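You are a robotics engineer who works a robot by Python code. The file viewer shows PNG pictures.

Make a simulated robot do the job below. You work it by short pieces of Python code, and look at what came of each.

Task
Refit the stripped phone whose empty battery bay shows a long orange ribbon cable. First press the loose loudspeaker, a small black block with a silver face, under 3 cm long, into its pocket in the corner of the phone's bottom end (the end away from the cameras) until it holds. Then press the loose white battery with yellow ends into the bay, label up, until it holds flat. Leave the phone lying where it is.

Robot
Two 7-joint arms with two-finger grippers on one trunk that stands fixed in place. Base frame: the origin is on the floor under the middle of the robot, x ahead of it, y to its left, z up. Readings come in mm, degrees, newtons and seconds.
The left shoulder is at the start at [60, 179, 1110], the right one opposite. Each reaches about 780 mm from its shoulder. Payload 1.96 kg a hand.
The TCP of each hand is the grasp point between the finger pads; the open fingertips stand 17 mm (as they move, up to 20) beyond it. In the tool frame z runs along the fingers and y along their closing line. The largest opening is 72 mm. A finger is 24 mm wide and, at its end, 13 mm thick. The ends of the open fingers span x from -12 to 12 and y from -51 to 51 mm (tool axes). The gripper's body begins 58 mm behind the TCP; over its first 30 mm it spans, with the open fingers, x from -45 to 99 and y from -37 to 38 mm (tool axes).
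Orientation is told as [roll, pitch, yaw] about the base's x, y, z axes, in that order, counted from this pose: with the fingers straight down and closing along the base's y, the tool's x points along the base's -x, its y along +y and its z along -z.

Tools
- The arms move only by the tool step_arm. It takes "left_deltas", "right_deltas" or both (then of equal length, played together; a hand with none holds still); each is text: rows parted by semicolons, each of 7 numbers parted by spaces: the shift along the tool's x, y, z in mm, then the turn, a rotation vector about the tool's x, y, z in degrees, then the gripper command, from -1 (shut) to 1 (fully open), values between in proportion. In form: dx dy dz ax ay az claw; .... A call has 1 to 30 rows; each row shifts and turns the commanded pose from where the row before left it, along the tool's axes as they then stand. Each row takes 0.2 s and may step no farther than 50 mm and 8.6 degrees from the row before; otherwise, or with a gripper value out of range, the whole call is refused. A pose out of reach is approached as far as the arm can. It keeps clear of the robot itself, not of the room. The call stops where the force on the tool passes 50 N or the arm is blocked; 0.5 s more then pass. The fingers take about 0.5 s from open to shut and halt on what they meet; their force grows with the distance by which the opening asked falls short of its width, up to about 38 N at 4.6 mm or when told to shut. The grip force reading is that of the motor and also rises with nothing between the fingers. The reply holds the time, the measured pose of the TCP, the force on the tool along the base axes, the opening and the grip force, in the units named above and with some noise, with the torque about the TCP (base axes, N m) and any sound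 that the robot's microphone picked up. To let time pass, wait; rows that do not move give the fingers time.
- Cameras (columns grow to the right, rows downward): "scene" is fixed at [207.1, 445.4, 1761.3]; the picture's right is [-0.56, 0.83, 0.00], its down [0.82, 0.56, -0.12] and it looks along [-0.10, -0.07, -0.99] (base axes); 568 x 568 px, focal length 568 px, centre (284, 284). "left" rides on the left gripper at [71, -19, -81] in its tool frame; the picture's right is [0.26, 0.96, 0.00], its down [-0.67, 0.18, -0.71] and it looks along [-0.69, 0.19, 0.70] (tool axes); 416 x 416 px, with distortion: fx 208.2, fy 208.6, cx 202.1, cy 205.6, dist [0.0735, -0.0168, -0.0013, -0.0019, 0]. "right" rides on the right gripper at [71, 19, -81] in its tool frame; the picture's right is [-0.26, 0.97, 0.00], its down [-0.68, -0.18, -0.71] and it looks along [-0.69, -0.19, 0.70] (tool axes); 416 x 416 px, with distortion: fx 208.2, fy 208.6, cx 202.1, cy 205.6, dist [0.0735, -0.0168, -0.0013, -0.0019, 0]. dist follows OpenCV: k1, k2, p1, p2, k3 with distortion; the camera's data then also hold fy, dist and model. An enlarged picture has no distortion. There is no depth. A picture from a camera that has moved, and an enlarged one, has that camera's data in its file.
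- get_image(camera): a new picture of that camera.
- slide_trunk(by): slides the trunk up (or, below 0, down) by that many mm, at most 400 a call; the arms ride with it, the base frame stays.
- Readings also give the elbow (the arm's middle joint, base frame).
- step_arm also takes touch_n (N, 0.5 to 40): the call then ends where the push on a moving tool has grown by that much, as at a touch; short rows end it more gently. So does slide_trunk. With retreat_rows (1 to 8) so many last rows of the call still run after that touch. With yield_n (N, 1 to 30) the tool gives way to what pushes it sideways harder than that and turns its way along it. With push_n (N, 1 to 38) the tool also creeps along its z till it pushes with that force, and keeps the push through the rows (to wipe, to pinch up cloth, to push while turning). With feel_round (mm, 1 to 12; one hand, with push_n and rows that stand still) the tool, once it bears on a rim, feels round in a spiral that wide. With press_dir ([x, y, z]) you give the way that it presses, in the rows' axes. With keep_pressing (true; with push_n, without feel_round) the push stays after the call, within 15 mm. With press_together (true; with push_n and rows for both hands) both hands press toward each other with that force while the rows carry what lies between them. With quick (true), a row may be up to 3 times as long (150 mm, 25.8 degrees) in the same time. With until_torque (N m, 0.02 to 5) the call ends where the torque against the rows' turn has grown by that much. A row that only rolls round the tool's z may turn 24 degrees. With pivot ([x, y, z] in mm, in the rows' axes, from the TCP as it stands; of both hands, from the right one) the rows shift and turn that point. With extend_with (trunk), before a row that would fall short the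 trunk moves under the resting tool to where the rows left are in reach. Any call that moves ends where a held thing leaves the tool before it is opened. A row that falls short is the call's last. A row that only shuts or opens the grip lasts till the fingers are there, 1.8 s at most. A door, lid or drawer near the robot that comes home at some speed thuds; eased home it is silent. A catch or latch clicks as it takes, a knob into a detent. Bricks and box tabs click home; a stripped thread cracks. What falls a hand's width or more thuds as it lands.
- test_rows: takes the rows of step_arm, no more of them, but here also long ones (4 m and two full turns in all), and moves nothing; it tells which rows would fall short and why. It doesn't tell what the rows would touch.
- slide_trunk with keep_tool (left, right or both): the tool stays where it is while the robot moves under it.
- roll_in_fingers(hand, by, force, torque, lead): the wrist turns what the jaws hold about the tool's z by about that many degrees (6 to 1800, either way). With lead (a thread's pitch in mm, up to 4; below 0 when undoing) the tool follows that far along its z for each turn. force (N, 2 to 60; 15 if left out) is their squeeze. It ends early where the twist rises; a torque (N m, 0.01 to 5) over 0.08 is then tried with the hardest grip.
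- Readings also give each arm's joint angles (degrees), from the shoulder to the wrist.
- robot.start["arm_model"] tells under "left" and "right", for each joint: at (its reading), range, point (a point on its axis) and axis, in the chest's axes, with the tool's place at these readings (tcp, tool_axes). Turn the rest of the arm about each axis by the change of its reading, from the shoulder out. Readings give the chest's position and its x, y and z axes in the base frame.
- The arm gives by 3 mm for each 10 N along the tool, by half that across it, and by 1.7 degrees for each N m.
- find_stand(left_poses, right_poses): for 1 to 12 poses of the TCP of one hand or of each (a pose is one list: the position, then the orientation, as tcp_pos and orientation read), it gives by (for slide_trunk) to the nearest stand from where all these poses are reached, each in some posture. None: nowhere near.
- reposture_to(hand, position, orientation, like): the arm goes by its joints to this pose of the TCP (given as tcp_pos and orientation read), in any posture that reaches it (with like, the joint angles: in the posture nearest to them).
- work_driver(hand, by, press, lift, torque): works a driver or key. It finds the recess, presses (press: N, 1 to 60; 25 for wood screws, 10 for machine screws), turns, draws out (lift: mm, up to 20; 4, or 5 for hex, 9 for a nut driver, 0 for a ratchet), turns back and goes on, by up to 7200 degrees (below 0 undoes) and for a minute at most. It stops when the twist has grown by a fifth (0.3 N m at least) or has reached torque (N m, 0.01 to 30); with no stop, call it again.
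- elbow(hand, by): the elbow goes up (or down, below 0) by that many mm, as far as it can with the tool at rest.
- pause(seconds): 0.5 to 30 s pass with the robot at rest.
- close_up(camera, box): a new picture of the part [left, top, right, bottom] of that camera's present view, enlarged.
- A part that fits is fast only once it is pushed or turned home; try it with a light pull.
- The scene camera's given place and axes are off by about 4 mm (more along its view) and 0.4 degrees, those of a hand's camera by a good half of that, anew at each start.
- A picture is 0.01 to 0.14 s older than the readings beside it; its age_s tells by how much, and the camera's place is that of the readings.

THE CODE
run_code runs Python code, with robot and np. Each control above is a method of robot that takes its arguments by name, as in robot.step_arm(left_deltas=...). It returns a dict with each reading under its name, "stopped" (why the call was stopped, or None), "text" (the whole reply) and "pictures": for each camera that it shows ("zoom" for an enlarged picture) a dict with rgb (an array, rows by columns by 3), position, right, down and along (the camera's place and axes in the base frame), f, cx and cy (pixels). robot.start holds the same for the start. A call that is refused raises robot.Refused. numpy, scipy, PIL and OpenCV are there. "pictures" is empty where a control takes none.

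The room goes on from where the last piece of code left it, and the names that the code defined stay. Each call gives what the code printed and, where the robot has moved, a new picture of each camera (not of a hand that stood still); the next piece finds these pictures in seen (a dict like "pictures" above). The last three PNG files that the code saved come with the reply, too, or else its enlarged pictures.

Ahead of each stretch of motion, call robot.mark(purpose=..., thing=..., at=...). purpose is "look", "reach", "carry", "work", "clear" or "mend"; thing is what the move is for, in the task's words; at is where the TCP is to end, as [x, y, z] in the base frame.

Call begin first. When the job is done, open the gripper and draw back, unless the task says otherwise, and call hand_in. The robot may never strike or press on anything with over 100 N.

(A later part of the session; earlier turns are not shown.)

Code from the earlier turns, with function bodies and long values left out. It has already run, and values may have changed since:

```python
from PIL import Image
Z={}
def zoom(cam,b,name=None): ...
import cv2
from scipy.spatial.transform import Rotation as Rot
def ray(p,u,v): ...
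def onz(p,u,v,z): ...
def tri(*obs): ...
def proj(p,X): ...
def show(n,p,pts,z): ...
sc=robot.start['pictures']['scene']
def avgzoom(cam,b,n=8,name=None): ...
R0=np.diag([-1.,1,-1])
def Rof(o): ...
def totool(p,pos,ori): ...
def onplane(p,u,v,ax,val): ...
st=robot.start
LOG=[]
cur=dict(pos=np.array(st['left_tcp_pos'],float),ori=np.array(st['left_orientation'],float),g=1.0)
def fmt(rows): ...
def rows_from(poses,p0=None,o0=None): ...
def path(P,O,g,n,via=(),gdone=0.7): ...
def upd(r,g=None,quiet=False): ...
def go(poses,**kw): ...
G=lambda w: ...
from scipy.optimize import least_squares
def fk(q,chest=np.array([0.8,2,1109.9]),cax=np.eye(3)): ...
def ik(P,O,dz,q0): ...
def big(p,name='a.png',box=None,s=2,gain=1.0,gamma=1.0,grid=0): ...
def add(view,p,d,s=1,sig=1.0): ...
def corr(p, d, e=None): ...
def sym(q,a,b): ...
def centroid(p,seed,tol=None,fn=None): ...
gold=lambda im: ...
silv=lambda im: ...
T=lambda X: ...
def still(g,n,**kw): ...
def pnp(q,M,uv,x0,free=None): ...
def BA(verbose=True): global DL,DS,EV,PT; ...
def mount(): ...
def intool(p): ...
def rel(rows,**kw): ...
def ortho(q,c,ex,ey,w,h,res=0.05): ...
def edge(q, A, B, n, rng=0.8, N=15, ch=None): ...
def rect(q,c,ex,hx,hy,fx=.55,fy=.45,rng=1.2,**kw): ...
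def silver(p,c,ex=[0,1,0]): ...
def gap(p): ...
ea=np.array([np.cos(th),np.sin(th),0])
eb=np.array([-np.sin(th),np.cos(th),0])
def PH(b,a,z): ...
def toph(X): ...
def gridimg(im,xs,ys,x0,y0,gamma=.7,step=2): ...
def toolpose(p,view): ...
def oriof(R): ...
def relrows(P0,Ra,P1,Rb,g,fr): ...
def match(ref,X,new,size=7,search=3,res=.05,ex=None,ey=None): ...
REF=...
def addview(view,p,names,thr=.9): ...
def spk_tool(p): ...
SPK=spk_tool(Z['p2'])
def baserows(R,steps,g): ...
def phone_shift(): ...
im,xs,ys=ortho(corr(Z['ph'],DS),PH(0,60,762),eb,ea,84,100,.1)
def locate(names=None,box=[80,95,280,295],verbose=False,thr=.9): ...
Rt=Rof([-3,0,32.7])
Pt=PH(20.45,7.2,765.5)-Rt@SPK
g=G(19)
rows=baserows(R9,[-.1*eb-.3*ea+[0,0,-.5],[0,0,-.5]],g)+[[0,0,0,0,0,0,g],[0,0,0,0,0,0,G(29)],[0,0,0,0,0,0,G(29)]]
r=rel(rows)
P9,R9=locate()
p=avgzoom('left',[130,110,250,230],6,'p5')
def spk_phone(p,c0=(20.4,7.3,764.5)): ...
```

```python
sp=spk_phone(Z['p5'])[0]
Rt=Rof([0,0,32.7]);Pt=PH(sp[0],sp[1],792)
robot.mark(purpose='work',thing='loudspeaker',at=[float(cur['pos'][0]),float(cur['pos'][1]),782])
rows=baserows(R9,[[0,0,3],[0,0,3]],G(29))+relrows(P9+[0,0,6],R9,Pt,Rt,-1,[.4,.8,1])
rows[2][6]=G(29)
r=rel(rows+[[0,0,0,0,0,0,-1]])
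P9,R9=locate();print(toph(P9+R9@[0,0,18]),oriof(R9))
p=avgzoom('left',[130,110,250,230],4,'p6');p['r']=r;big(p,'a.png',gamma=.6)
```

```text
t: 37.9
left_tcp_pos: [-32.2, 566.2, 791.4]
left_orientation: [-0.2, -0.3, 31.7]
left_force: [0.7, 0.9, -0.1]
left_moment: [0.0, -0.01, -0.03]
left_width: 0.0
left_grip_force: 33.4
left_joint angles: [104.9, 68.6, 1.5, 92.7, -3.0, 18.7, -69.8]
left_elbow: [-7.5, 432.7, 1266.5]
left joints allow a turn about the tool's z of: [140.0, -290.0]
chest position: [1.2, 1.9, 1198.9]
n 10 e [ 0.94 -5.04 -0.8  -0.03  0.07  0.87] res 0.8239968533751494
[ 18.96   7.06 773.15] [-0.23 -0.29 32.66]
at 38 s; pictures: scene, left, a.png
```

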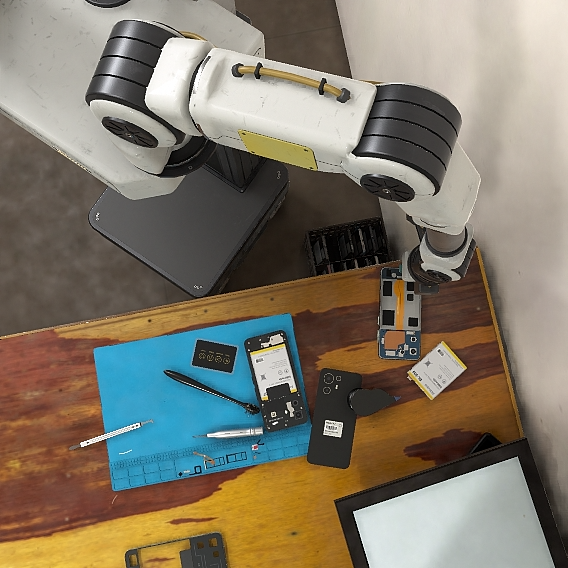

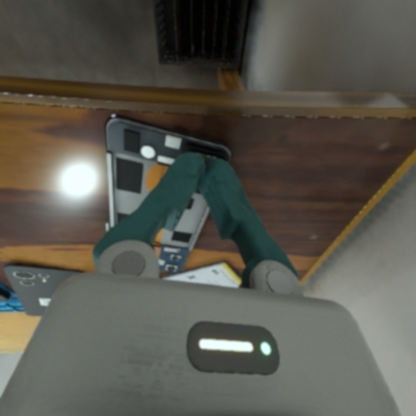

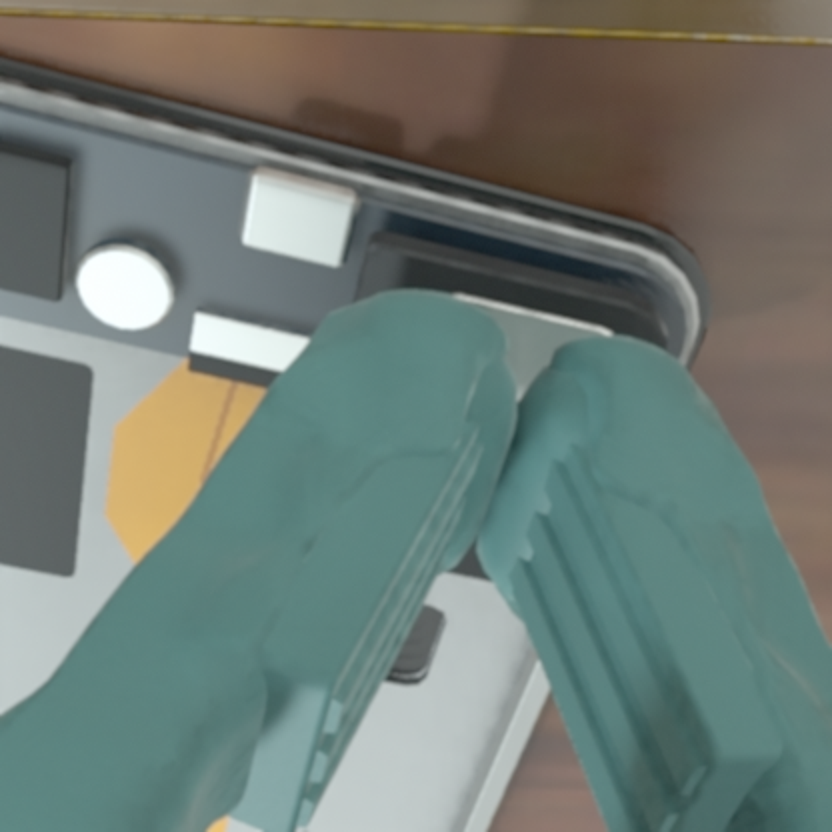

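```python
r=rel(baserows(R9,[.3*eb+[0,0,-2],[0,0,-2]]+[[0,0,-1]]*8,-1),touch_n=2.5)
P9,R9=locate();print(toph(P9+R9@[0,0,18]),oriof(R9))
p=avgzoom('left',[150,115,240,205],4,'p7');big(p,'a.png',gamma=.6)
r=still(-1,10,push_n=12)
P9,R9=locate();print(toph(P9+R9@[0,0,18]),oriof(R9));phone_shift()
p=avgzoom('left',[150,115,240,205],4,'p8');big(p,'b.png',gamma=.6)
```

```text
t: 40.2
left_tcp_pos: [-31.6, 567.2, 784.3]
left_orientation: [-0.2, -0.3, 31.7]
left_force: [0.3, -0.2, 0.7]
left_moment: [0.01, -0.03, -0.01]
left_width: 0.0
left_grip_force: 33.0
left_joint angles: [104.9, 70.1, 1.5, 91.4, -3.1, 18.4, -69.8]
left_elbow: [-6.9, 436.6, 1257.9]
left joints allow a turn about the tool's z of: [140.0, -290.0]
chest position: [1.2, 1.8, 1198.9]
heard: snap
stopped in row 9 (left hand): the force on the tool changed by as much as was asked; the commanded pose now lies on the row's line, as far along as the tool got
n 10 e [ 3.37 -5.01  0.67  0.01 -0.01  1.  ] res 0.31834972000635275
[ 19.22   7.42 765.32] [-0.28 -0.31 32.71]
t: 42.6
left_tcp_pos: [-32.0, 567.4, 783.8]
left_orientation: [-0.2, -0.3, 31.8]
left_force: [0.1, -0.7, 10.9]
left_mean force: [0.36, -0.56, 11.02]
left_moment: [-0.03, 0.05, 0.02]
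left_width: 0.0
left_grip_force: 32.9
left_joint angles: [105.0, 70.5, 1.5, 90.9, -3.1, 18.6, -69.8]
left_elbow: [-8.9, 434.4, 1259.9]
left joints allow a turn about the tool's z of: [140.0, -290.0]
chest position: [0.7, 0.8, 1199.6]
n 10 e [ 0.72 -3.62  0.11  0.01  0.04  0.96] res 0.43418343664393433
[ 19.74   6.86 765.1 ] [-0.13 -0.29 32.65]
padC 0.98 [ 2.05 -0.45] | pad1 0.99 [1.35 0.5 ] | pad3 0.99 [1.05 0.65] | midcam 0.96 [0.6  0.55] | bigcam 0.97 [0.2  0.55] | smallcam 0.97 [0.15 0.2 ] | motor 0.95 [ 2.65 -0.05] | padA 0.97 [ 2.55 -0.45] |
at 43 s; pictures: scene, left, a.png, b.png
```

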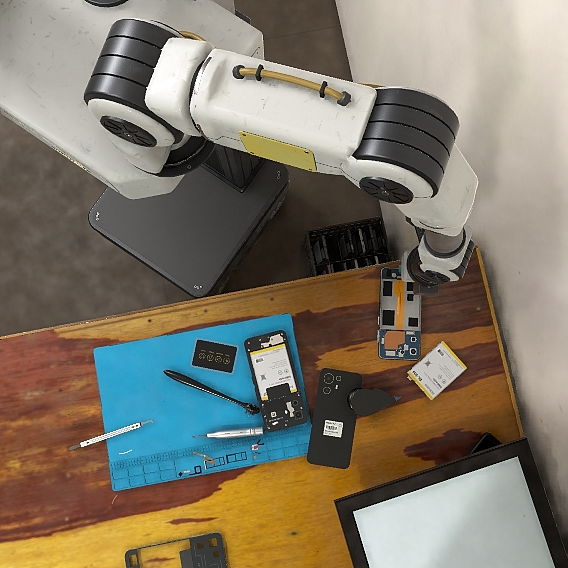

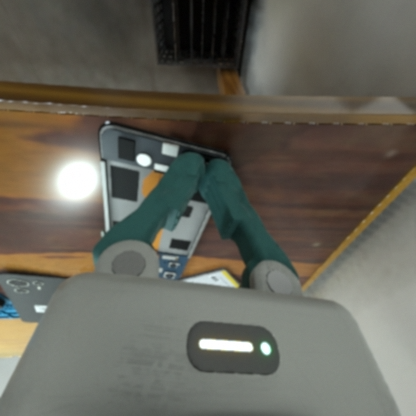

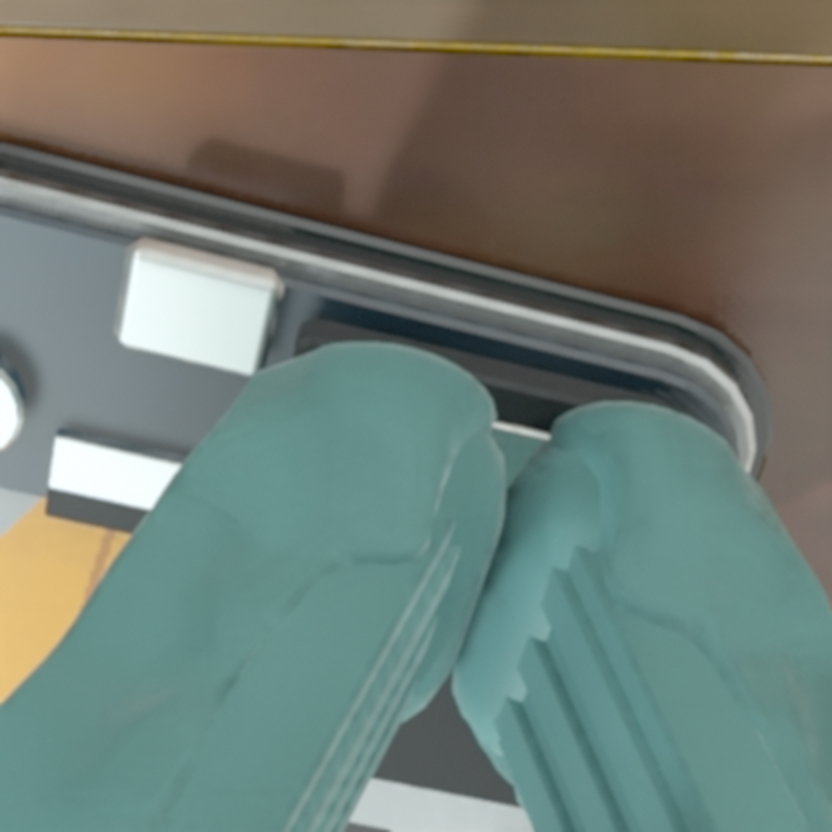

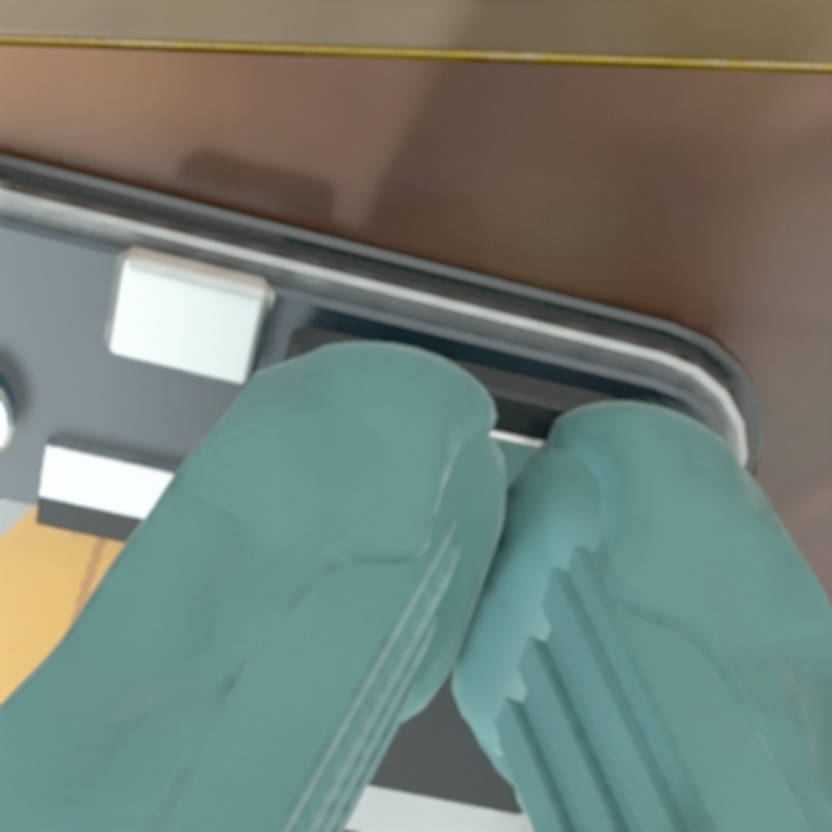

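```python
qs=corr(sc,DS)
A=onz(qs,336,2,0);Bw=onz(qs,388,245,0);print(A,Bw)
dw=(Bw-A)/np.linalg.norm(Bw-A);nw=np.array([-dw[1],dw[0],0]);print(nw,np.degrees(np.arctan2(nw[1],nw[0])))
qb=corr(Z['bat'],DS);zb=PT['star'][2]
B=show('bat',qb,[(314,124),(462,287),(251,480),(102,316)],zb)
tb=np.radians(-14.6);ba=np.array([np.cos(tb),np.sin(tb),0]);bb=np.array([-np.sin(tb),np.cos(tb),0])
bc,bs,ban=rect(qb,B.mean(0),ba,42,31.4,fx=.8,fy=.4,ch=[-1,-1,-1]);print(bc,bs,ban)
for n,X in dict(tabc=onz(qs,479,246,760),tabc2=onz(qs,525,432,760),bat=bc,pocket=PH(20,7,760)).items():print(n,(A-X)@nw)
for uv in[(348,280),(364,283),(367,294),(361,305),(344,290)]:
    print('cam housing',(onz(qs,*uv,1020)-st['left_tcp_pos'])@Rof(st['left_orientation']))
Rb=Rof([0,0,-14.6])
for t in([99,38,-70],[99,-37,-70],[110,0,-100],[45,50,-70]):print(t,(A-(bc+Rb@t))@nw)
im,xs,ys=ortho(qb,bc,bb,ba,76,100,.1);Image.fromarray(gridimg(im,xs,ys,0,0,.8,5)).save('a.png')
p=avgzoom('scene',[320,150,568,398],2,'wall');big(p,'b.png',s=1)
```

```text
[-844.21  -43.2     0.  ] [-252.58  543.22    0.  ]
[-0.7   0.71  0.  ] 134.7468662737067
bat
[[ 36.9  673.49 763.34]
 [ 52.84 734.62 763.34]
 [134.24 713.03 763.34]
 [118.76 651.8  763.34]]
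  len 63.2 ang 75.4
  len 84.2 ang -14.9
  len 63.2 ang -104.2
  len 84.7 ang 165.2
 mean [ 85.69 693.24 763.34]
[ 85.52 693.05 763.34] [85.25 63.25] [-0.36 -0.36 -0.43 -0.44]
tabc 8.860356806241535
tabc2 4.1745059344751185
bat 131.60326966243366
pocket 140.5844550983213
cam housing [ 87.26 -40.03 -97.13]
cam housing [ 95.72 -20.31 -97.16]
cam housing [ 85.68  -9.08 -97.18]
cam housing [ 69.09  -7.74 -97.19]
cam housing [ 73.2  -37.14 -97.14]
[99, 38, -70] 27.062682246759387
[99, -37, -70] 65.30063823353339
[110, 0, -100] 36.97361442275719
[45, 50, -70] 67.39916731562579
at 43 s; pictures: a.png, b.png
```

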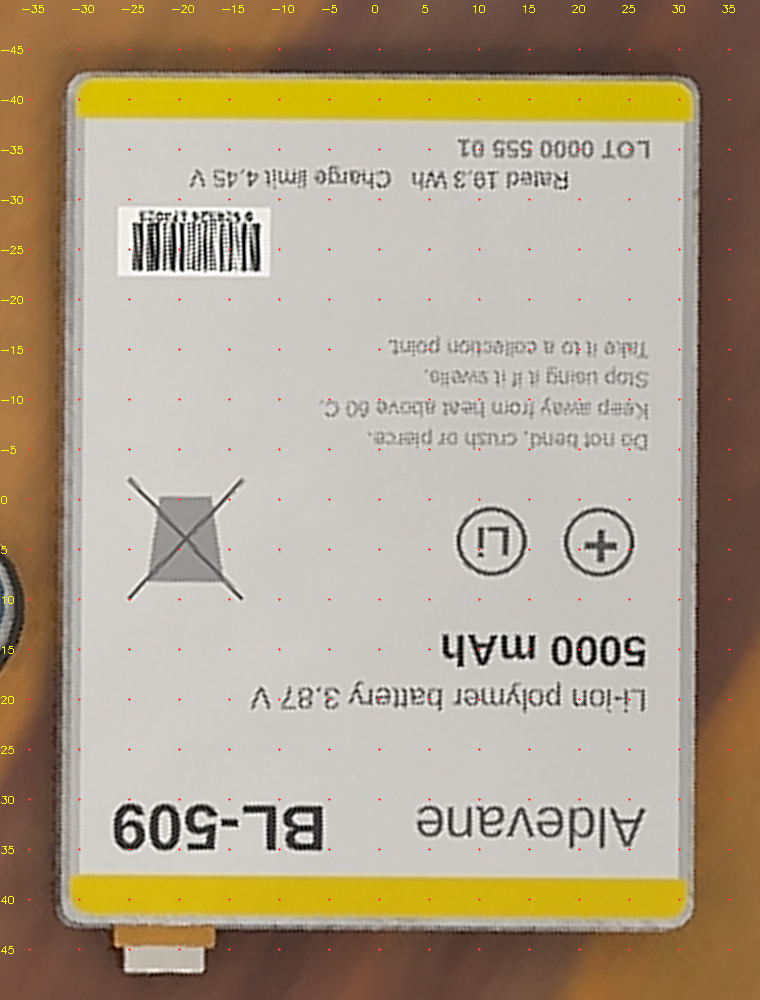

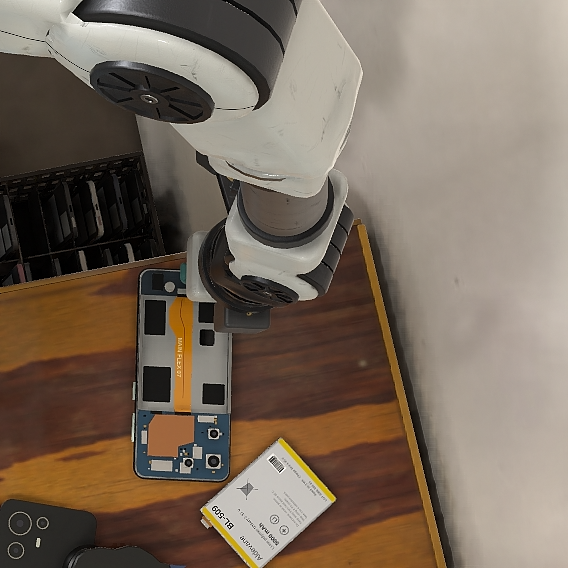

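```python
tb=np.radians(-14.3);ba=np.array([np.cos(tb),np.sin(tb),0]);bb=np.array([-np.sin(tb),np.cos(tb),0])
print(rect(qb,bc,ba,42.4,31.6,fx=.8,fy=.4,ch=[-1,-1,-1]))
p=avgzoom('scene',[385,318,480,413],3,'bat2')
im,xs,ys=ortho(corr(p,DS),bc,bb,ba,130,110,.15);im=gridimg(im,xs,ys,0,0,.8,10)
U=lambda b,a:(int((b-xs[0])/.15),int((a-ys[0])/.15))
for s in(-1,1):cv2.rectangle(im,U(s*34,-28),U(s*48,-4),(0,255,0),1)
Image.fromarray(im).save('a.png')
o,d1=ray(qs,336,500);_,d2=ray(qs,527,438);n=np.cross(d1,d2)
ql=corr(st['pictures']['left'],DL)
for uv in[(305,240),(400,203),(305,255),(410,210)]:
    ol,d=ray(ql,*uv);X=ol+d*((o-ol)@n)/(d@n);print(X,(X-bc)@dw)
```

```text
(array([ 85.53, 693.07, 763.34]), array([85.27, 63.29]), array([-0.86, -0.66, -0.74, -0.74]))
[301.11 695.8  830.6 ] 155.0619941787625
[216.52 767.37 820.08] 145.36263166067525
[301.99 686.55 855.37] 149.16696089588612
[213.15 764.89 835.11] 141.21825962066308
at 43 s; pictures: a.png
```

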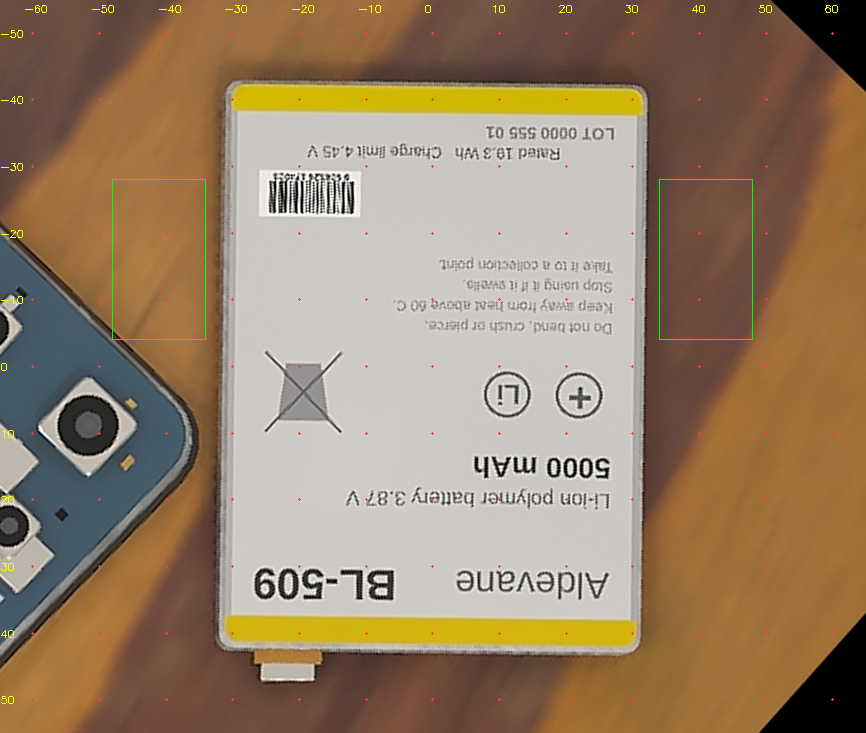

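```python
tb=np.radians(-15.0);ba=np.array([np.cos(tb),np.sin(tb),0]);bb=np.array([-np.sin(tb),np.cos(tb),0])
gp=bc-16*ba
robot.mark(purpose='clear',thing='loudspeaker',at=[-26,573,812])
g=G(68)
rows=baserows(Rof(cur['ori']),[[0,0,5],[0,0,8]],-1)+baserows(Rof(cur['ori']),[[2,2,10],[4,4,7]],g)
r=rel(rows)
P9,R9=locate()
p=avgzoom('left',[140,85,240,185],6,'p9');big(p,'a.png',gamma=.6);print(spk_phone(p,(19.4,6.8,765)))
im,xs,ys=ortho(corr(p,DL,EV['last']),PH(15,7,762.1),eb,ea,48,30,.05);Image.fromarray(gridimg(im,xs,ys,15,7,.55)).save('b.png')
```

```text
t: 43.7
left_tcp_pos: [-26.3, 572.8, 808.5]
left_orientation: [0.0, -0.1, 31.7]
left_force: [0.1, -1.0, 0.4]
left_moment: [0.01, -0.03, 0.02]
left_width: 68.6
left_grip_force: 0.2
left_joint angles: [103.7, 65.6, 1.4, 94.1, -2.9, 20.2, -68.8]
left_elbow: [-3.3, 430.3, 1277.3]
left joints allow a turn about the tool's z of: [140.0, -290.0]
chest position: [-0.6, 3.1, 1200.2]
n 9 e [ 0.74 -2.96 -1.18 -0.09  0.11  0.96] res 0.4291857807218662
(array([ 19.51,   6.95, 766.38]), array([15.95, 11.6 ]), array([0.29, 0.5 , 0.91, 0.59]))
at 44 s; pictures: scene, left, a.png, b.png
```

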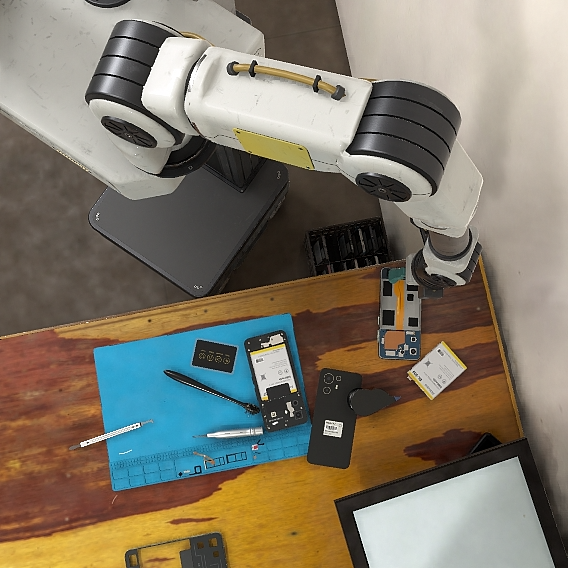

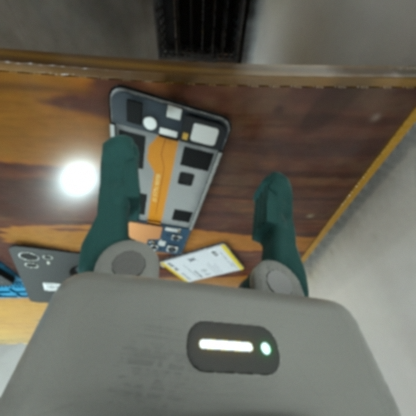

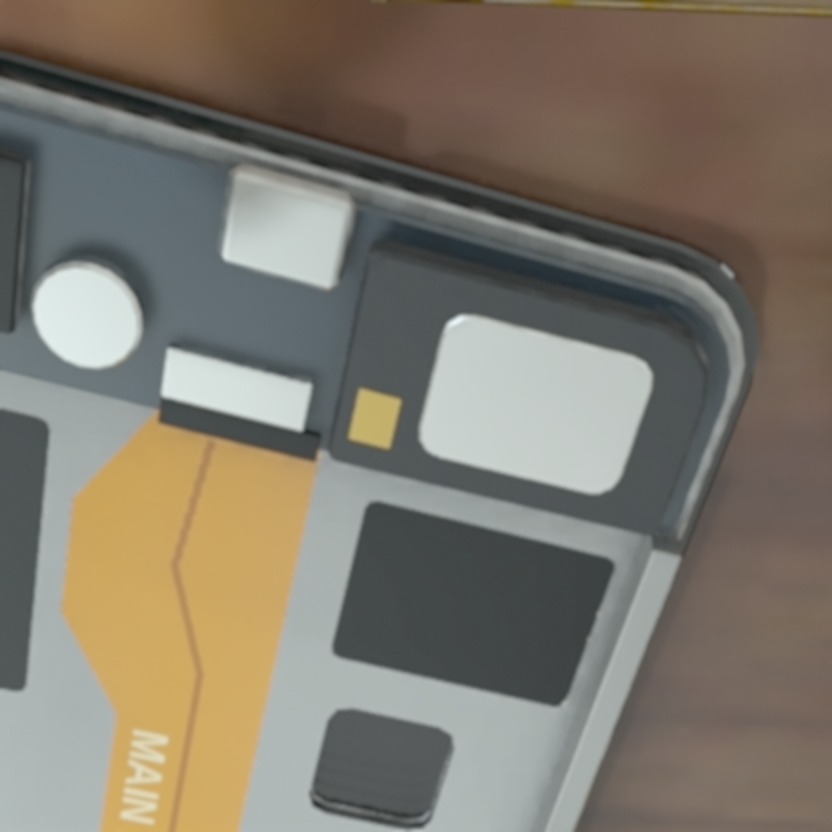

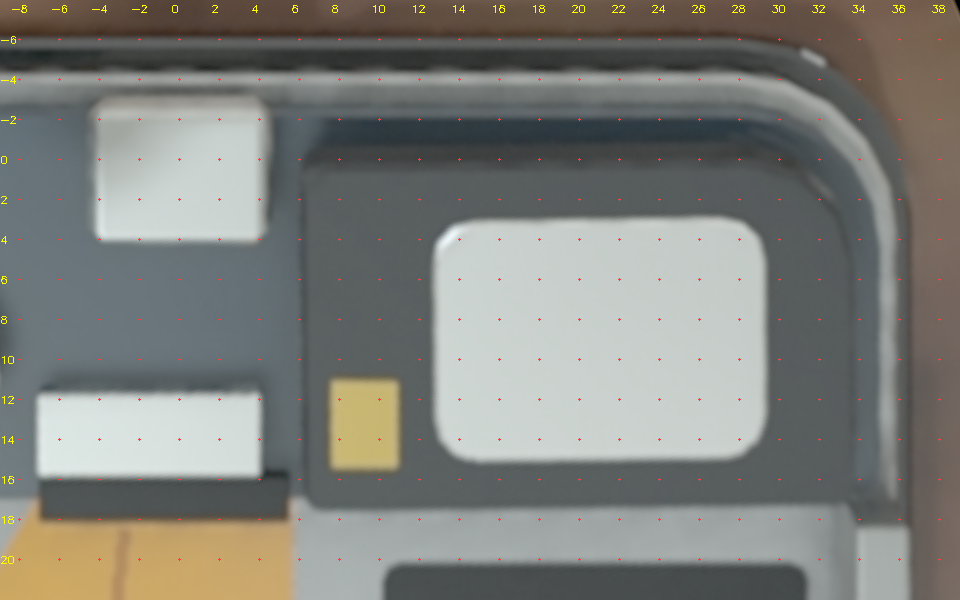

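```python
EV['p9']=EV['last'].copy();Z['p9w']=Z['last']
robot.mark(purpose='reach',thing='battery',at=[float(gp[0]),float(gp[1]),778])
pz=path([gp[0],gp[1],797],[0,0,-15],G(68),10,via=[[35,650,822]])
print(robot.test_rows(left_deltas=fmt(rows_from(pz)))['text'])
r=go(pz)
p=avgzoom('left',[100,80,300,280],4,'b1');p['r']=r;big(p,'a.png',gamma=.8)
p=avgzoom('scene',[376,260,426,310],6,'ph_bot2');big(p,'b.png',s=1,gamma=.7)
```

```text
every row is in reach
t: 46.2
left_tcp_pos: [70.8, 697.6, 796.9]
left_orientation: [0.0, 0.0, -15.1]
left_force: [0.1, 0.9, -0.5]
left_moment: [0.0, 0.05, -0.04]
left_width: 68.6
left_grip_force: 0.1
left_joint angles: [94.3, 86.3, 11.0, 49.4, -15.5, 45.4, -97.6]
left_elbow: [47.5, 451.1, 1184.4]
left joints allow a turn about the tool's z of: [80.0, -290.0]
chest position: [-0.3, 3.3, 1200.2]
at 46 s; pictures: scene, left, a.png, b.png
```

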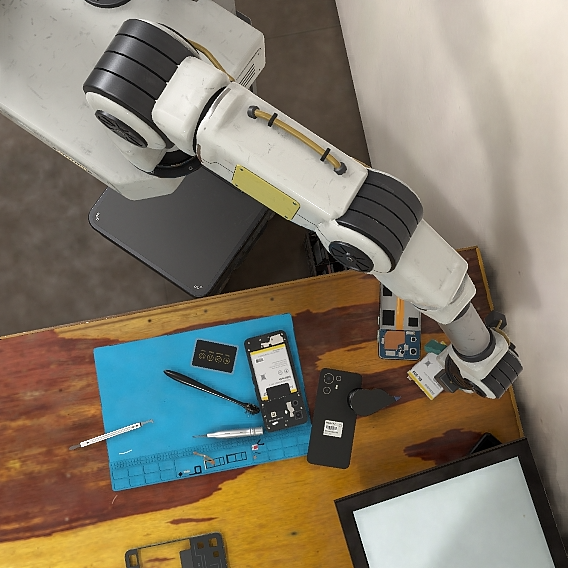

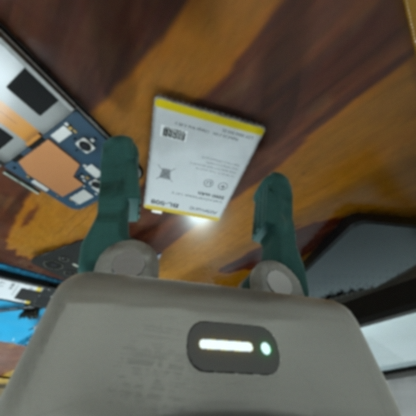

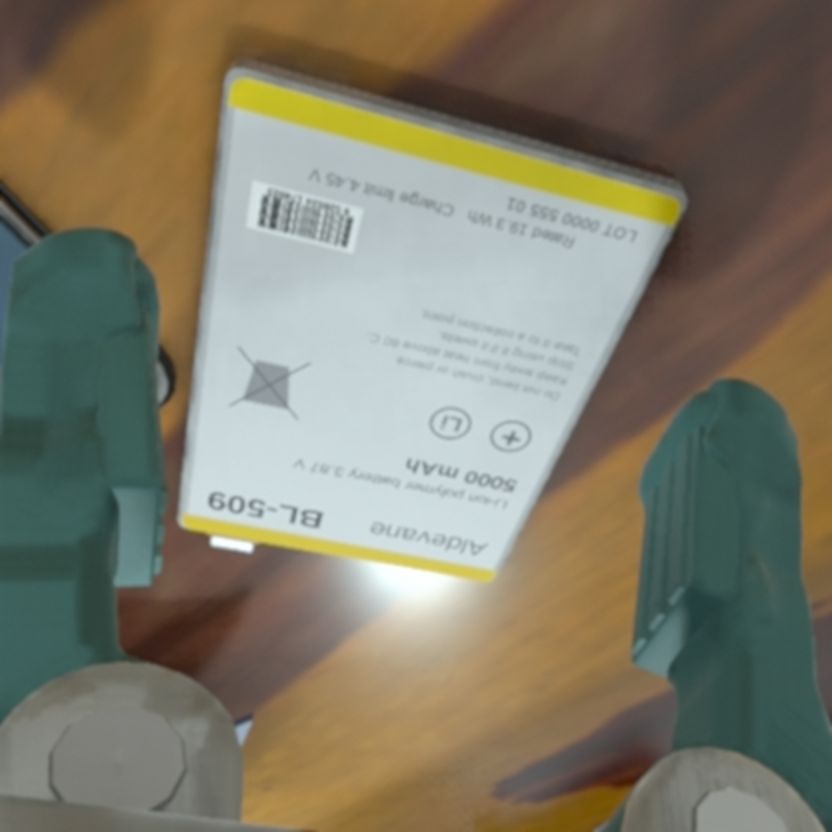

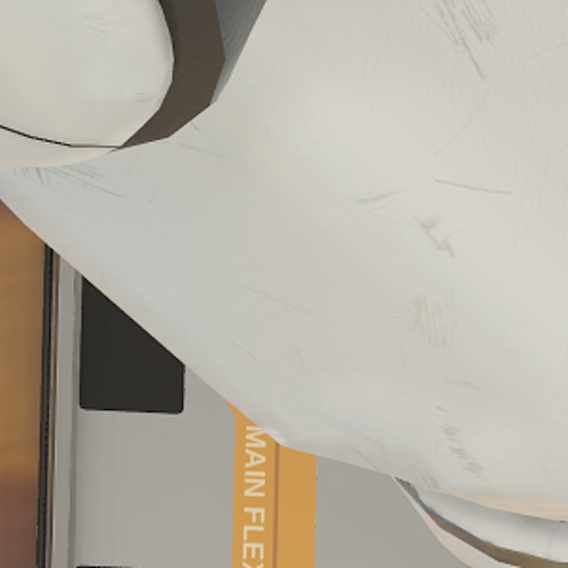

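```python
BF=np.array([(-19.4,4),(11.2,4.2),(22,4.3),(-18.6,-25.8),(-16,33),(16,33),(18,15.7),(18,-35),(-10,-32),(20,-11),(-7,20.2)])  # (b,a) label features
BREF=corr(Z['bat'],DS)
def batpose(p,x0,search=3,verbose=False):
    # battery frame: (a,b,up) with origin at the top's centre; returns its pose in the tool frame
    q=intool(p);x=np.array(x0,float);M=np.c_[BF[:,1],BF[:,0],0*BF[:,0]]
    Rr=lambda x:Rot.from_rotvec(x[3:],degrees=True).as_matrix()@R0
    for it in range(2):
        R=Rr(x);U=[];K=[]
        for i,(b,a) in enumerate(BF):
            def gr(c,X,ex,ey,s):
                im=ortho(c,X,ex,ey,s,s,.08)[0].mean(2);return cv2.GaussianBlur(im,(0,0),3)-cv2.GaussianBlur(im,(0,0),25)
            sr=search if it==0 else 1
            A=gr(BREF,bc+a*ba+b*bb,bb,ba,9.6);Bq=gr(q,x[:3]+R@M[i],R[:,1],R[:,0],9.6+2*sr)
            m=cv2.matchTemplate(Bq,A,cv2.TM_CCOEFF_NORMED);_,s_,_,l=cv2.minMaxLoc(m);d=(np.array(l)-(np.array(m.shape[::-1])-1)/2)*.08
            if verbose:print(i,round(s_,2),d)
            if s_>.7:K.append(i);U.append(proj(q,x[:3]+R@(M[i]+[d[1],d[0],0])))
        U=np.array(U)
        s=least_squares(lambda y:(proj(q,y[:3]+M[K]@Rr(y).T)-U).ravel()/.3,x,loss='soft_l1');x=s.x
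    print('battery n',len(K),x,'res',np.abs(s.fun).max()*.3)
    return x,Rr(x)
xb,Rbt=batpose(Z['b1'],[-16,0,33.5,0,0,0])
q=intool(Z['b1'])
print(rect(q,xb[:3],[1,0,0],42.4,31.6,fx=.8,fy=.4,ch=[-1,-1,-1]))
for uv in[(160,305),(641,480)]:print([onplane(q,uv[0]/2,uv[1]/2,2,z) for z in(10,13)])
print(tri((corr(Z['p1c'],DL,EV['L7']),322,249),(BREF,314,127)))
c7=corr(Z['p1c'],DL,EV['L7']);a=onz(c7,250,268,PT['star'][2]);o,d=ray(c7,250,257);print(a,o+d*((a-o)@bb)/(d@bb))
```

```text
battery n 11 [-17.16  -0.76  34.53  -0.    -0.27  -0.05] res 0.2240467981094696
(array([-16.76,  -0.71,  34.53]), array([85.52, 62.9 ]), array([-0.03,  4.29,  0.16,  0.38]))
[array([  6.2 , -33.87,  10.  ]), array([  4.11, -34.36,  13.  ])]
[array([-4.71, 33.13, 10.  ]), array([-7.18, 34.87, 13.  ])]
(array([ 37.25, 674.42, 762.26]), [0.3, 0.3])
[ 58.53 667.18 763.34] [ 58.48 667.19 759.6 ]
at 46 s; pictures: none, as the robot has not moved
```

```python
g=G(68)
r=rel([[-.5,-.35,4,0,0,0,g],[-.5,-.3,5,0,0,0,g],[0,0,4.5,0,0,0,g],[0,0,3,0,0,0,g],[0,0,1.5,0,0,0,g]]+[[0,0,1,0,0,0,g]]*9,touch_n=2.5)
p=avgzoom('left',[100,80,300,280],3,'b2');p['r']=r
xb,Rbt=batpose(p,[-16,0,cur['pos'][2]-762.5,0,0,0])
if xb[2]<15.3 and abs(xb[1])<1.3:
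    r=still(-1,4)
    p=avgzoom('left',[100,80,300,280],3,'b3');p['r']=r
    xb,Rbt=batpose(p,xb)
big(p,'a.png',gamma=.8)
```

```text
t: 48.7
left_tcp_pos: [70.1, 695.4, 777.5]
left_orientation: [0.1, -0.1, -15.1]
left_force: [-0.8, 0.1, 0.4]
left_moment: [-0.03, 0.02, -0.04]
left_width: 68.6
left_grip_force: 0.1
left_joint angles: [93.8, 90.8, 11.1, 44.4, -15.3, 45.7, -98.1]
left_elbow: [48.9, 449.4, 1162.9]
left joints allow a turn about the tool's z of: [80.0, -290.0]
chest position: [-0.4, 3.3, 1200.2]
stopped in row 10 (left hand): the force on the tool changed by as much as was asked; the commanded pose now lies on the row's line, as far along as the tool got
battery n 11 [-15.41  -0.27  14.65   0.17   0.03  -0.08] res 0.30985742844936226
t: 50.5
left_tcp_pos: [71.1, 697.1, 781.1]
left_orientation: [0.1, 0.1, -14.9]
left_force: [-0.2, -2.1, 9.0]
left_mean force: [0.22, -0.01, 11.36]
left_moment: [-0.01, 0.03, -0.01]
left_width: 0.1
left_grip_force: 33.2
left_joint angles: [93.6, 90.5, 10.9, 44.5, -15.3, 45.9, -97.7]
left_elbow: [49.9, 447.9, 1159.4]
left joints allow a turn about the tool's z of: [80.0, -290.0]
chest position: [-0.2, 0.7, 1199.7]
Traceback (most recent call last):
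  File "code50", line 9, in <module>
    xb,Rbt=batpose(p,xb)
           ~~~~~~~^^^^^^
  File "code49", line 19, in batpose
    s=least_squares(lambda y:(proj(q,y[:3]+M[K]@Rr(y).T)-U).ravel()/.3,x,loss='soft_l1');x=s.x
  File "code49", line 19, in <lambda>
    s=least_squares(lambda y:(proj(q,y[:3]+M[K]@Rr(y).T)-U).ravel()/.3,x,loss='soft_l1');x=s.x
                              ~~~~~~~~~~~~~~~~~~~~~~~~~~^~
ValueError: operands could not be broadcast together with shapes (0,2) (0,)
at 51 s; pictures: scene, left, 378_zoom.png, 379_zoom.png, 380_zoom.png
```

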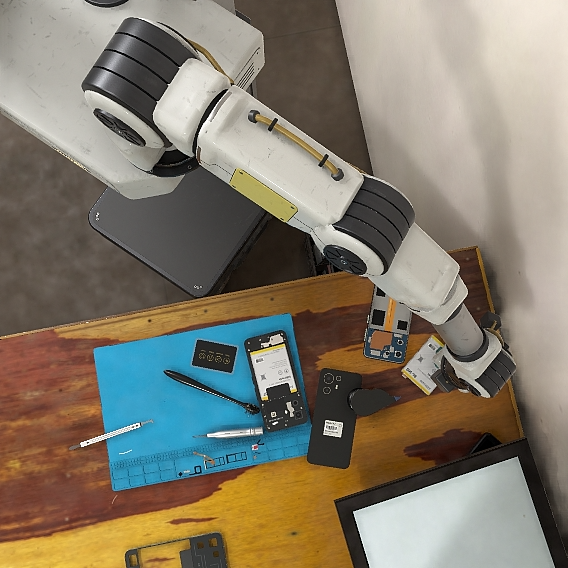

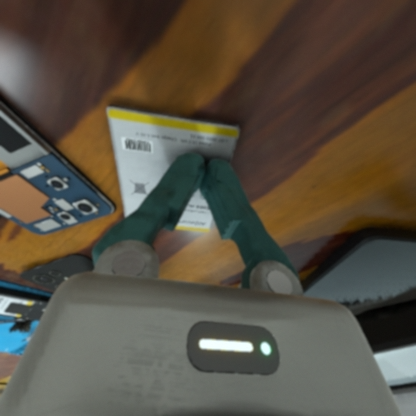

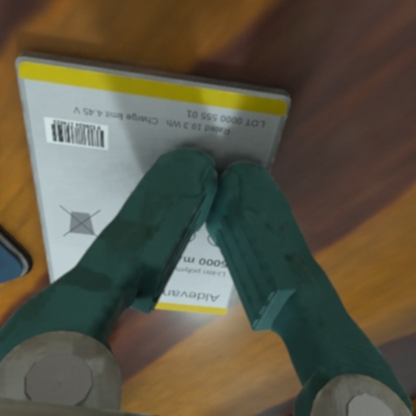

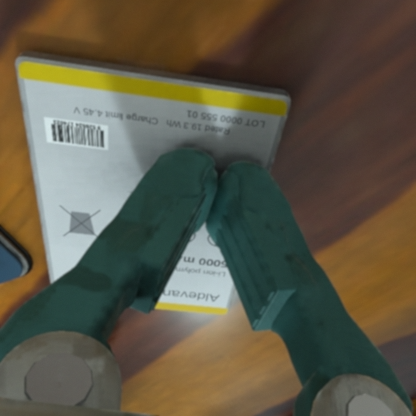

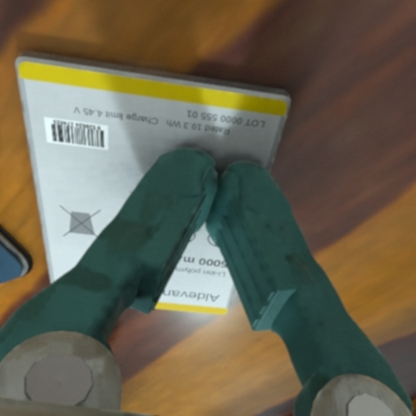

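```python
p=avgzoom('scene',[355,295,465,405],4,'now1');big(p,'a.png',s=2,gamma=.8)
big(Z['b2'],'b.png',gamma=.8)
p=avgzoom('left',[0,80,180,260],4,'now1l');big(p,'c.png',gamma=.8)
```

```text
at 51 s; pictures: a.png, b.png, c.png
```

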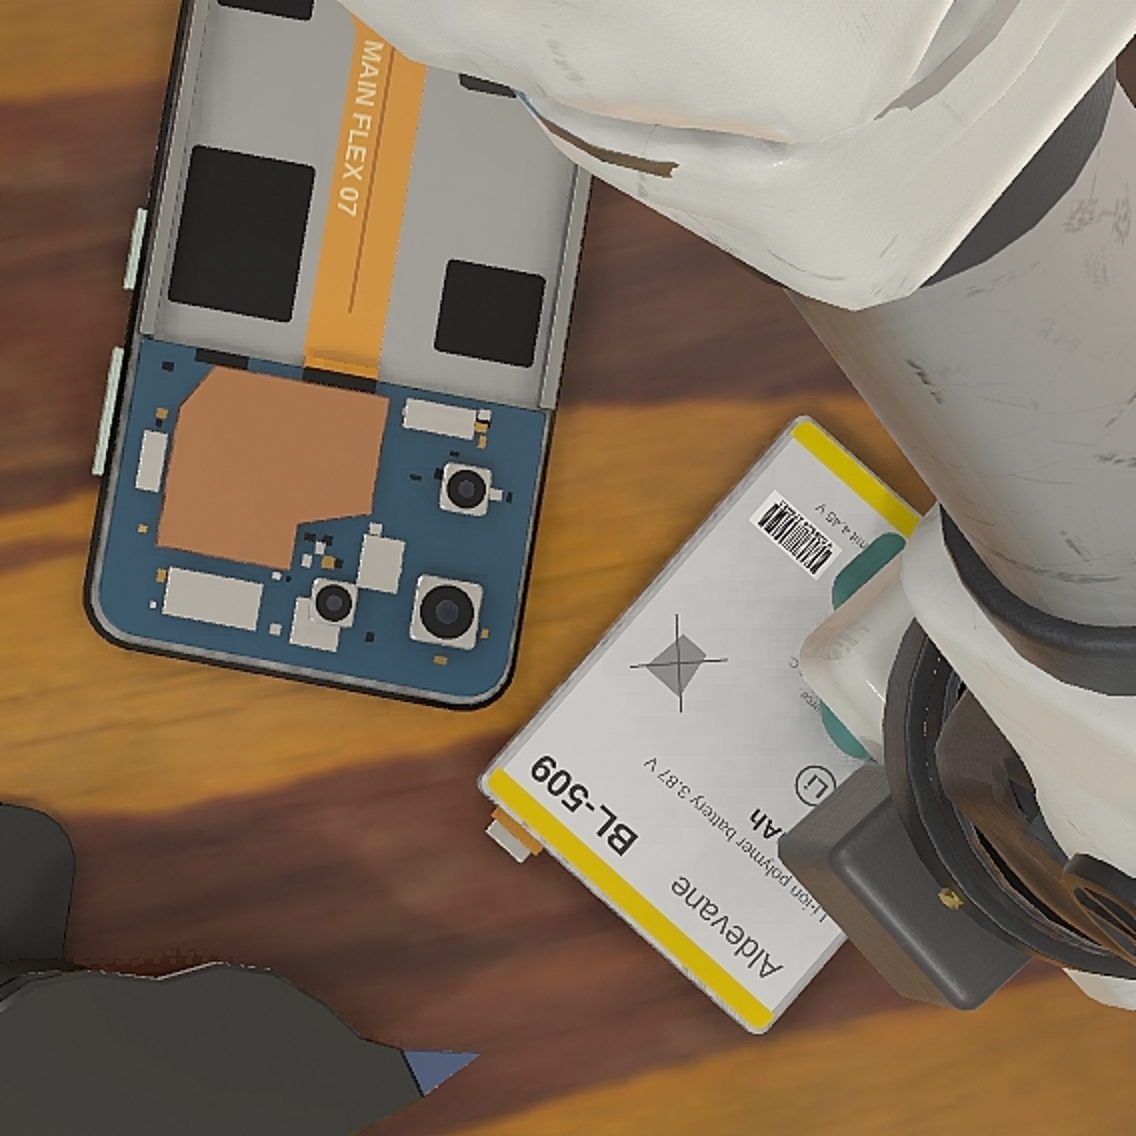

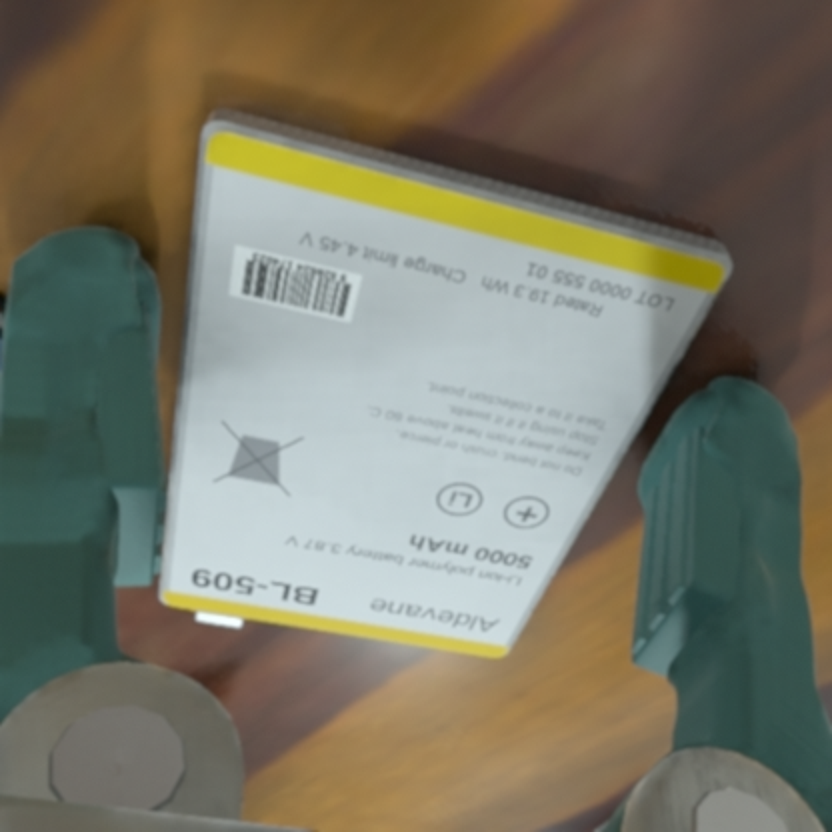

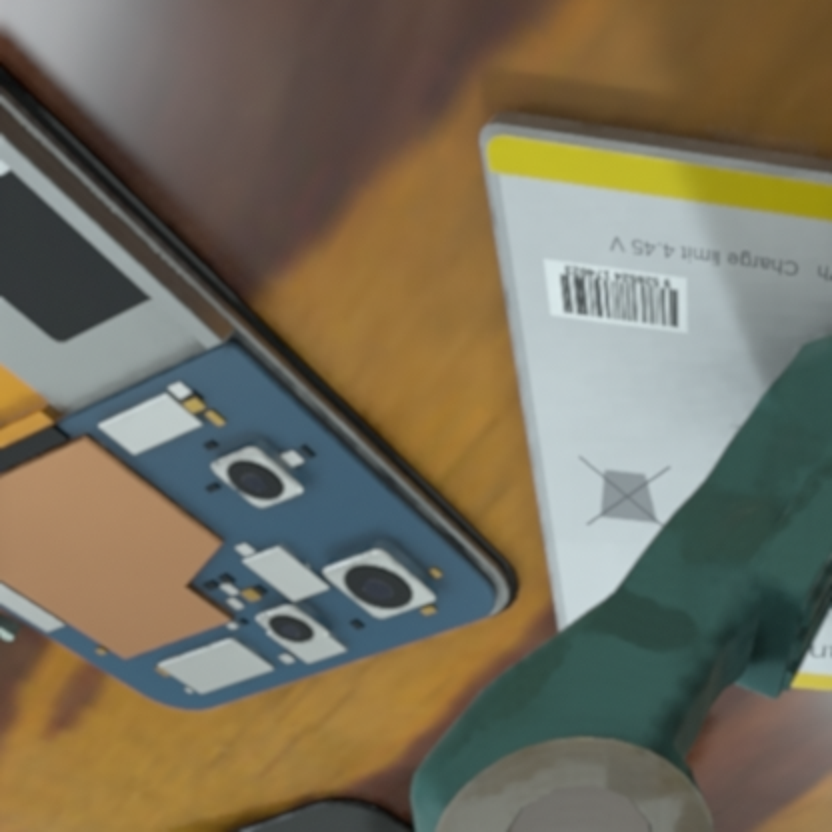

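```python
def rigid(A,B):
    A=np.array(A)[:,:2];B=np.array(B)[:,:2];a=A-A.mean(0);b=B-B.mean(0)
    t=np.arctan2((a[:,0]*b[:,1]-a[:,1]*b[:,0]).sum(),(a*b).sum());R=np.array([[np.cos(t),-np.sin(t)],[np.sin(t),np.cos(t)]])
    f=lambda X:np.r_[R@(np.array(X)[:2]-A.mean(0))+B.mean(0),X[2]]
    return f,np.degrees(t),np.abs(a@R.T-b).max()
qn=corr(Z['now1'],DS)
d=dict(bigcam=(447,611),smallcam=(333,602),midcam=(466,489),pad1=(448,258),pad3=(533,369))
fP,tP,e=rigid([PT[k] for k in d],[onz(qn,u/2,v/2,PT[k][2]) for k,(u,v) in d.items()])
C0=PH(0,77,762);print('phone turn',tP,e,'centre shift',toph(fP(C0))-toph(C0),'ends',toph(fP(PH(0,0,762))),toph(fP(PH(0,150,762))))
d=dict(star=(678,662),li=(814,786),conn=(510,841))
fB,tB,e=rigid([PT[k] for k in d],[onz(qn,u/2,v/2,PT[k][2]) for k,(u,v) in d.items()]);print('battery',tB,e,fB(bc))
E0=onz(qs,479,246,760);E1=onz(qs,200,297,760);print(E0,E1,(E1-E0)@dw)
TB=lambda X:np.array([(X-E0)@dw,(A-X)@nw])   # (from the near edge, from the wall)
print('bat',TB(fB(bc)),'tcp',TB(cur['pos']))
for b,a in[(36.5,-4),(36.5,158),(-36.5,-4),(-36.5,158)]:print(b,a,TB(PH(b,a,760)),TB(fP(PH(b,a,760))))
q=intool(Z['b2']);im,xs,ys=ortho(q,[-15.41+42.5,0,14.65],[0,1,0],[0,0,1],40,16,.04);Image.fromarray(gridimg(im,xs,ys,0,0,.7,1)).save('a.png')
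im,xs,ys=ortho(c7,bc-31.6*bb-15*ba,-ba,[0,0,-1],40,16,.04);Image.fromarray(gridimg(im,xs,ys,0,0,.7,1)).save('b.png')
```

```text
phone turn -8.952292173585883 0.2791360284971165 centre shift [-15.39   3.32   0.  ] ends [ -3.41   4.26 762.  ] [-26.75 152.43 762.  ]
battery 6.702009978830379 0.18204559184417946 [ 84.2  678.53 763.34]
[-143.9   638.48  760.  ] [211.8 276.  760. ] -2.552729735727389
bat [190.19 140.99] tcp [193.96 118.58]
36.5 -4 [ 19.95 122.14] [ 29.04 127.4 ]
36.5 158 [178.33 156.23] [180.18 185.71]
-36.5 -4 [  4.59 193.5 ] [  2.76 195.5 ]
-36.5 158 [162.97 227.59] [153.9  253.82]
at 51 s; pictures: a.png, b.png
```

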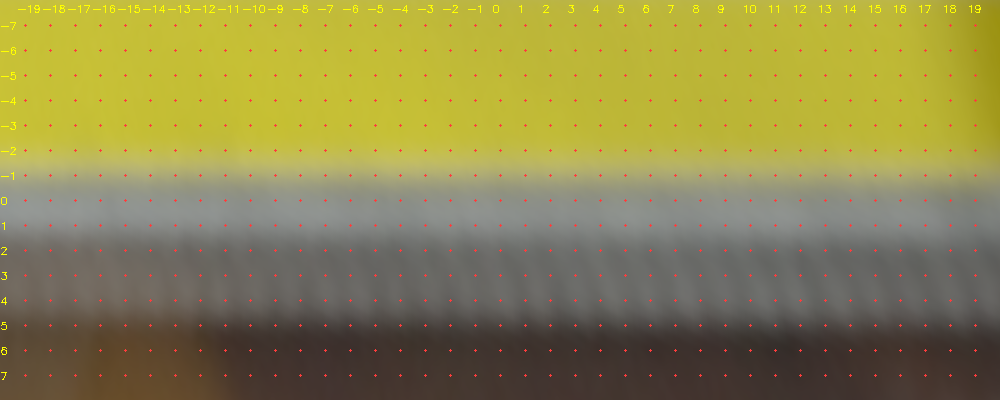

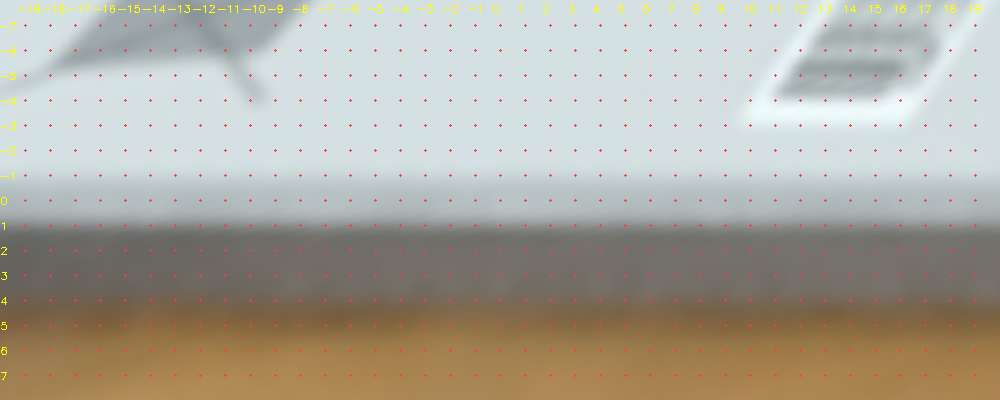

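```python
r=LOG[-1];Rn=Rof(r['left_orientation']);x0=(fB(bc)-cur['pos'])@Rn;print(x0)
BF0=BF.copy()
BF=np.array([(-19.4,4),(-18.6,-25.8),(-24,-27),(16,33),(18,-35),(23,-34),(-10,-32),(5,-32),(-28,-39),(28,-39)])
xb3,_=batpose(Z['b3'],[*x0,0,0,-6.7],verbose=False)
xb2,_=batpose(Z['b2'],[-15.4,0,14.6,0,0,0])
BF=BF0
print(Z['b2']['position'],Z['b3']['position'])
for k in('s7','s12','b2','b3'):
    rr=Z[k]['r'];print(k,rr['left_tcp_pos'],fk(rr['left_joint angles'],np.array(rr['chest position']),rr['chest axes'])[0])
# did the phone move at the touch? compare the phone's cameras relative to the battery in b1 and b2
i1=[l for l in LOG if l is Z['b1']['r']][0];print(i1['pictures'].keys(),Z['b2']['r']['pictures'].keys())
```

```text
[-17.47 -14.61  17.7 ]
battery n 10 [-17.57 -14.75  18.22   0.34  -0.26  -6.54] res 2.604271577272698
battery n 10 [-15.31  -0.28  14.57   0.35  -0.06  -0.05] res 1.8556422317554961
[ -2.4 696.3 858. ] [ -2.  695.7 860.9]
s7 [233.1, 304.7, 780.2] [232.1  302.56 781.96]
s12 [234.0, 305.8, 780.1] [232.35 302.42 781.86]
b2 [70.1, 695.4, 777.5] [ 69.31 696.77 780.24]
b3 [71.1, 697.1, 781.1] [ 69.82 695.5  782.85]
dict_keys([]) dict_keys([])
at 51 s; pictures: none, as the robot has not moved
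```

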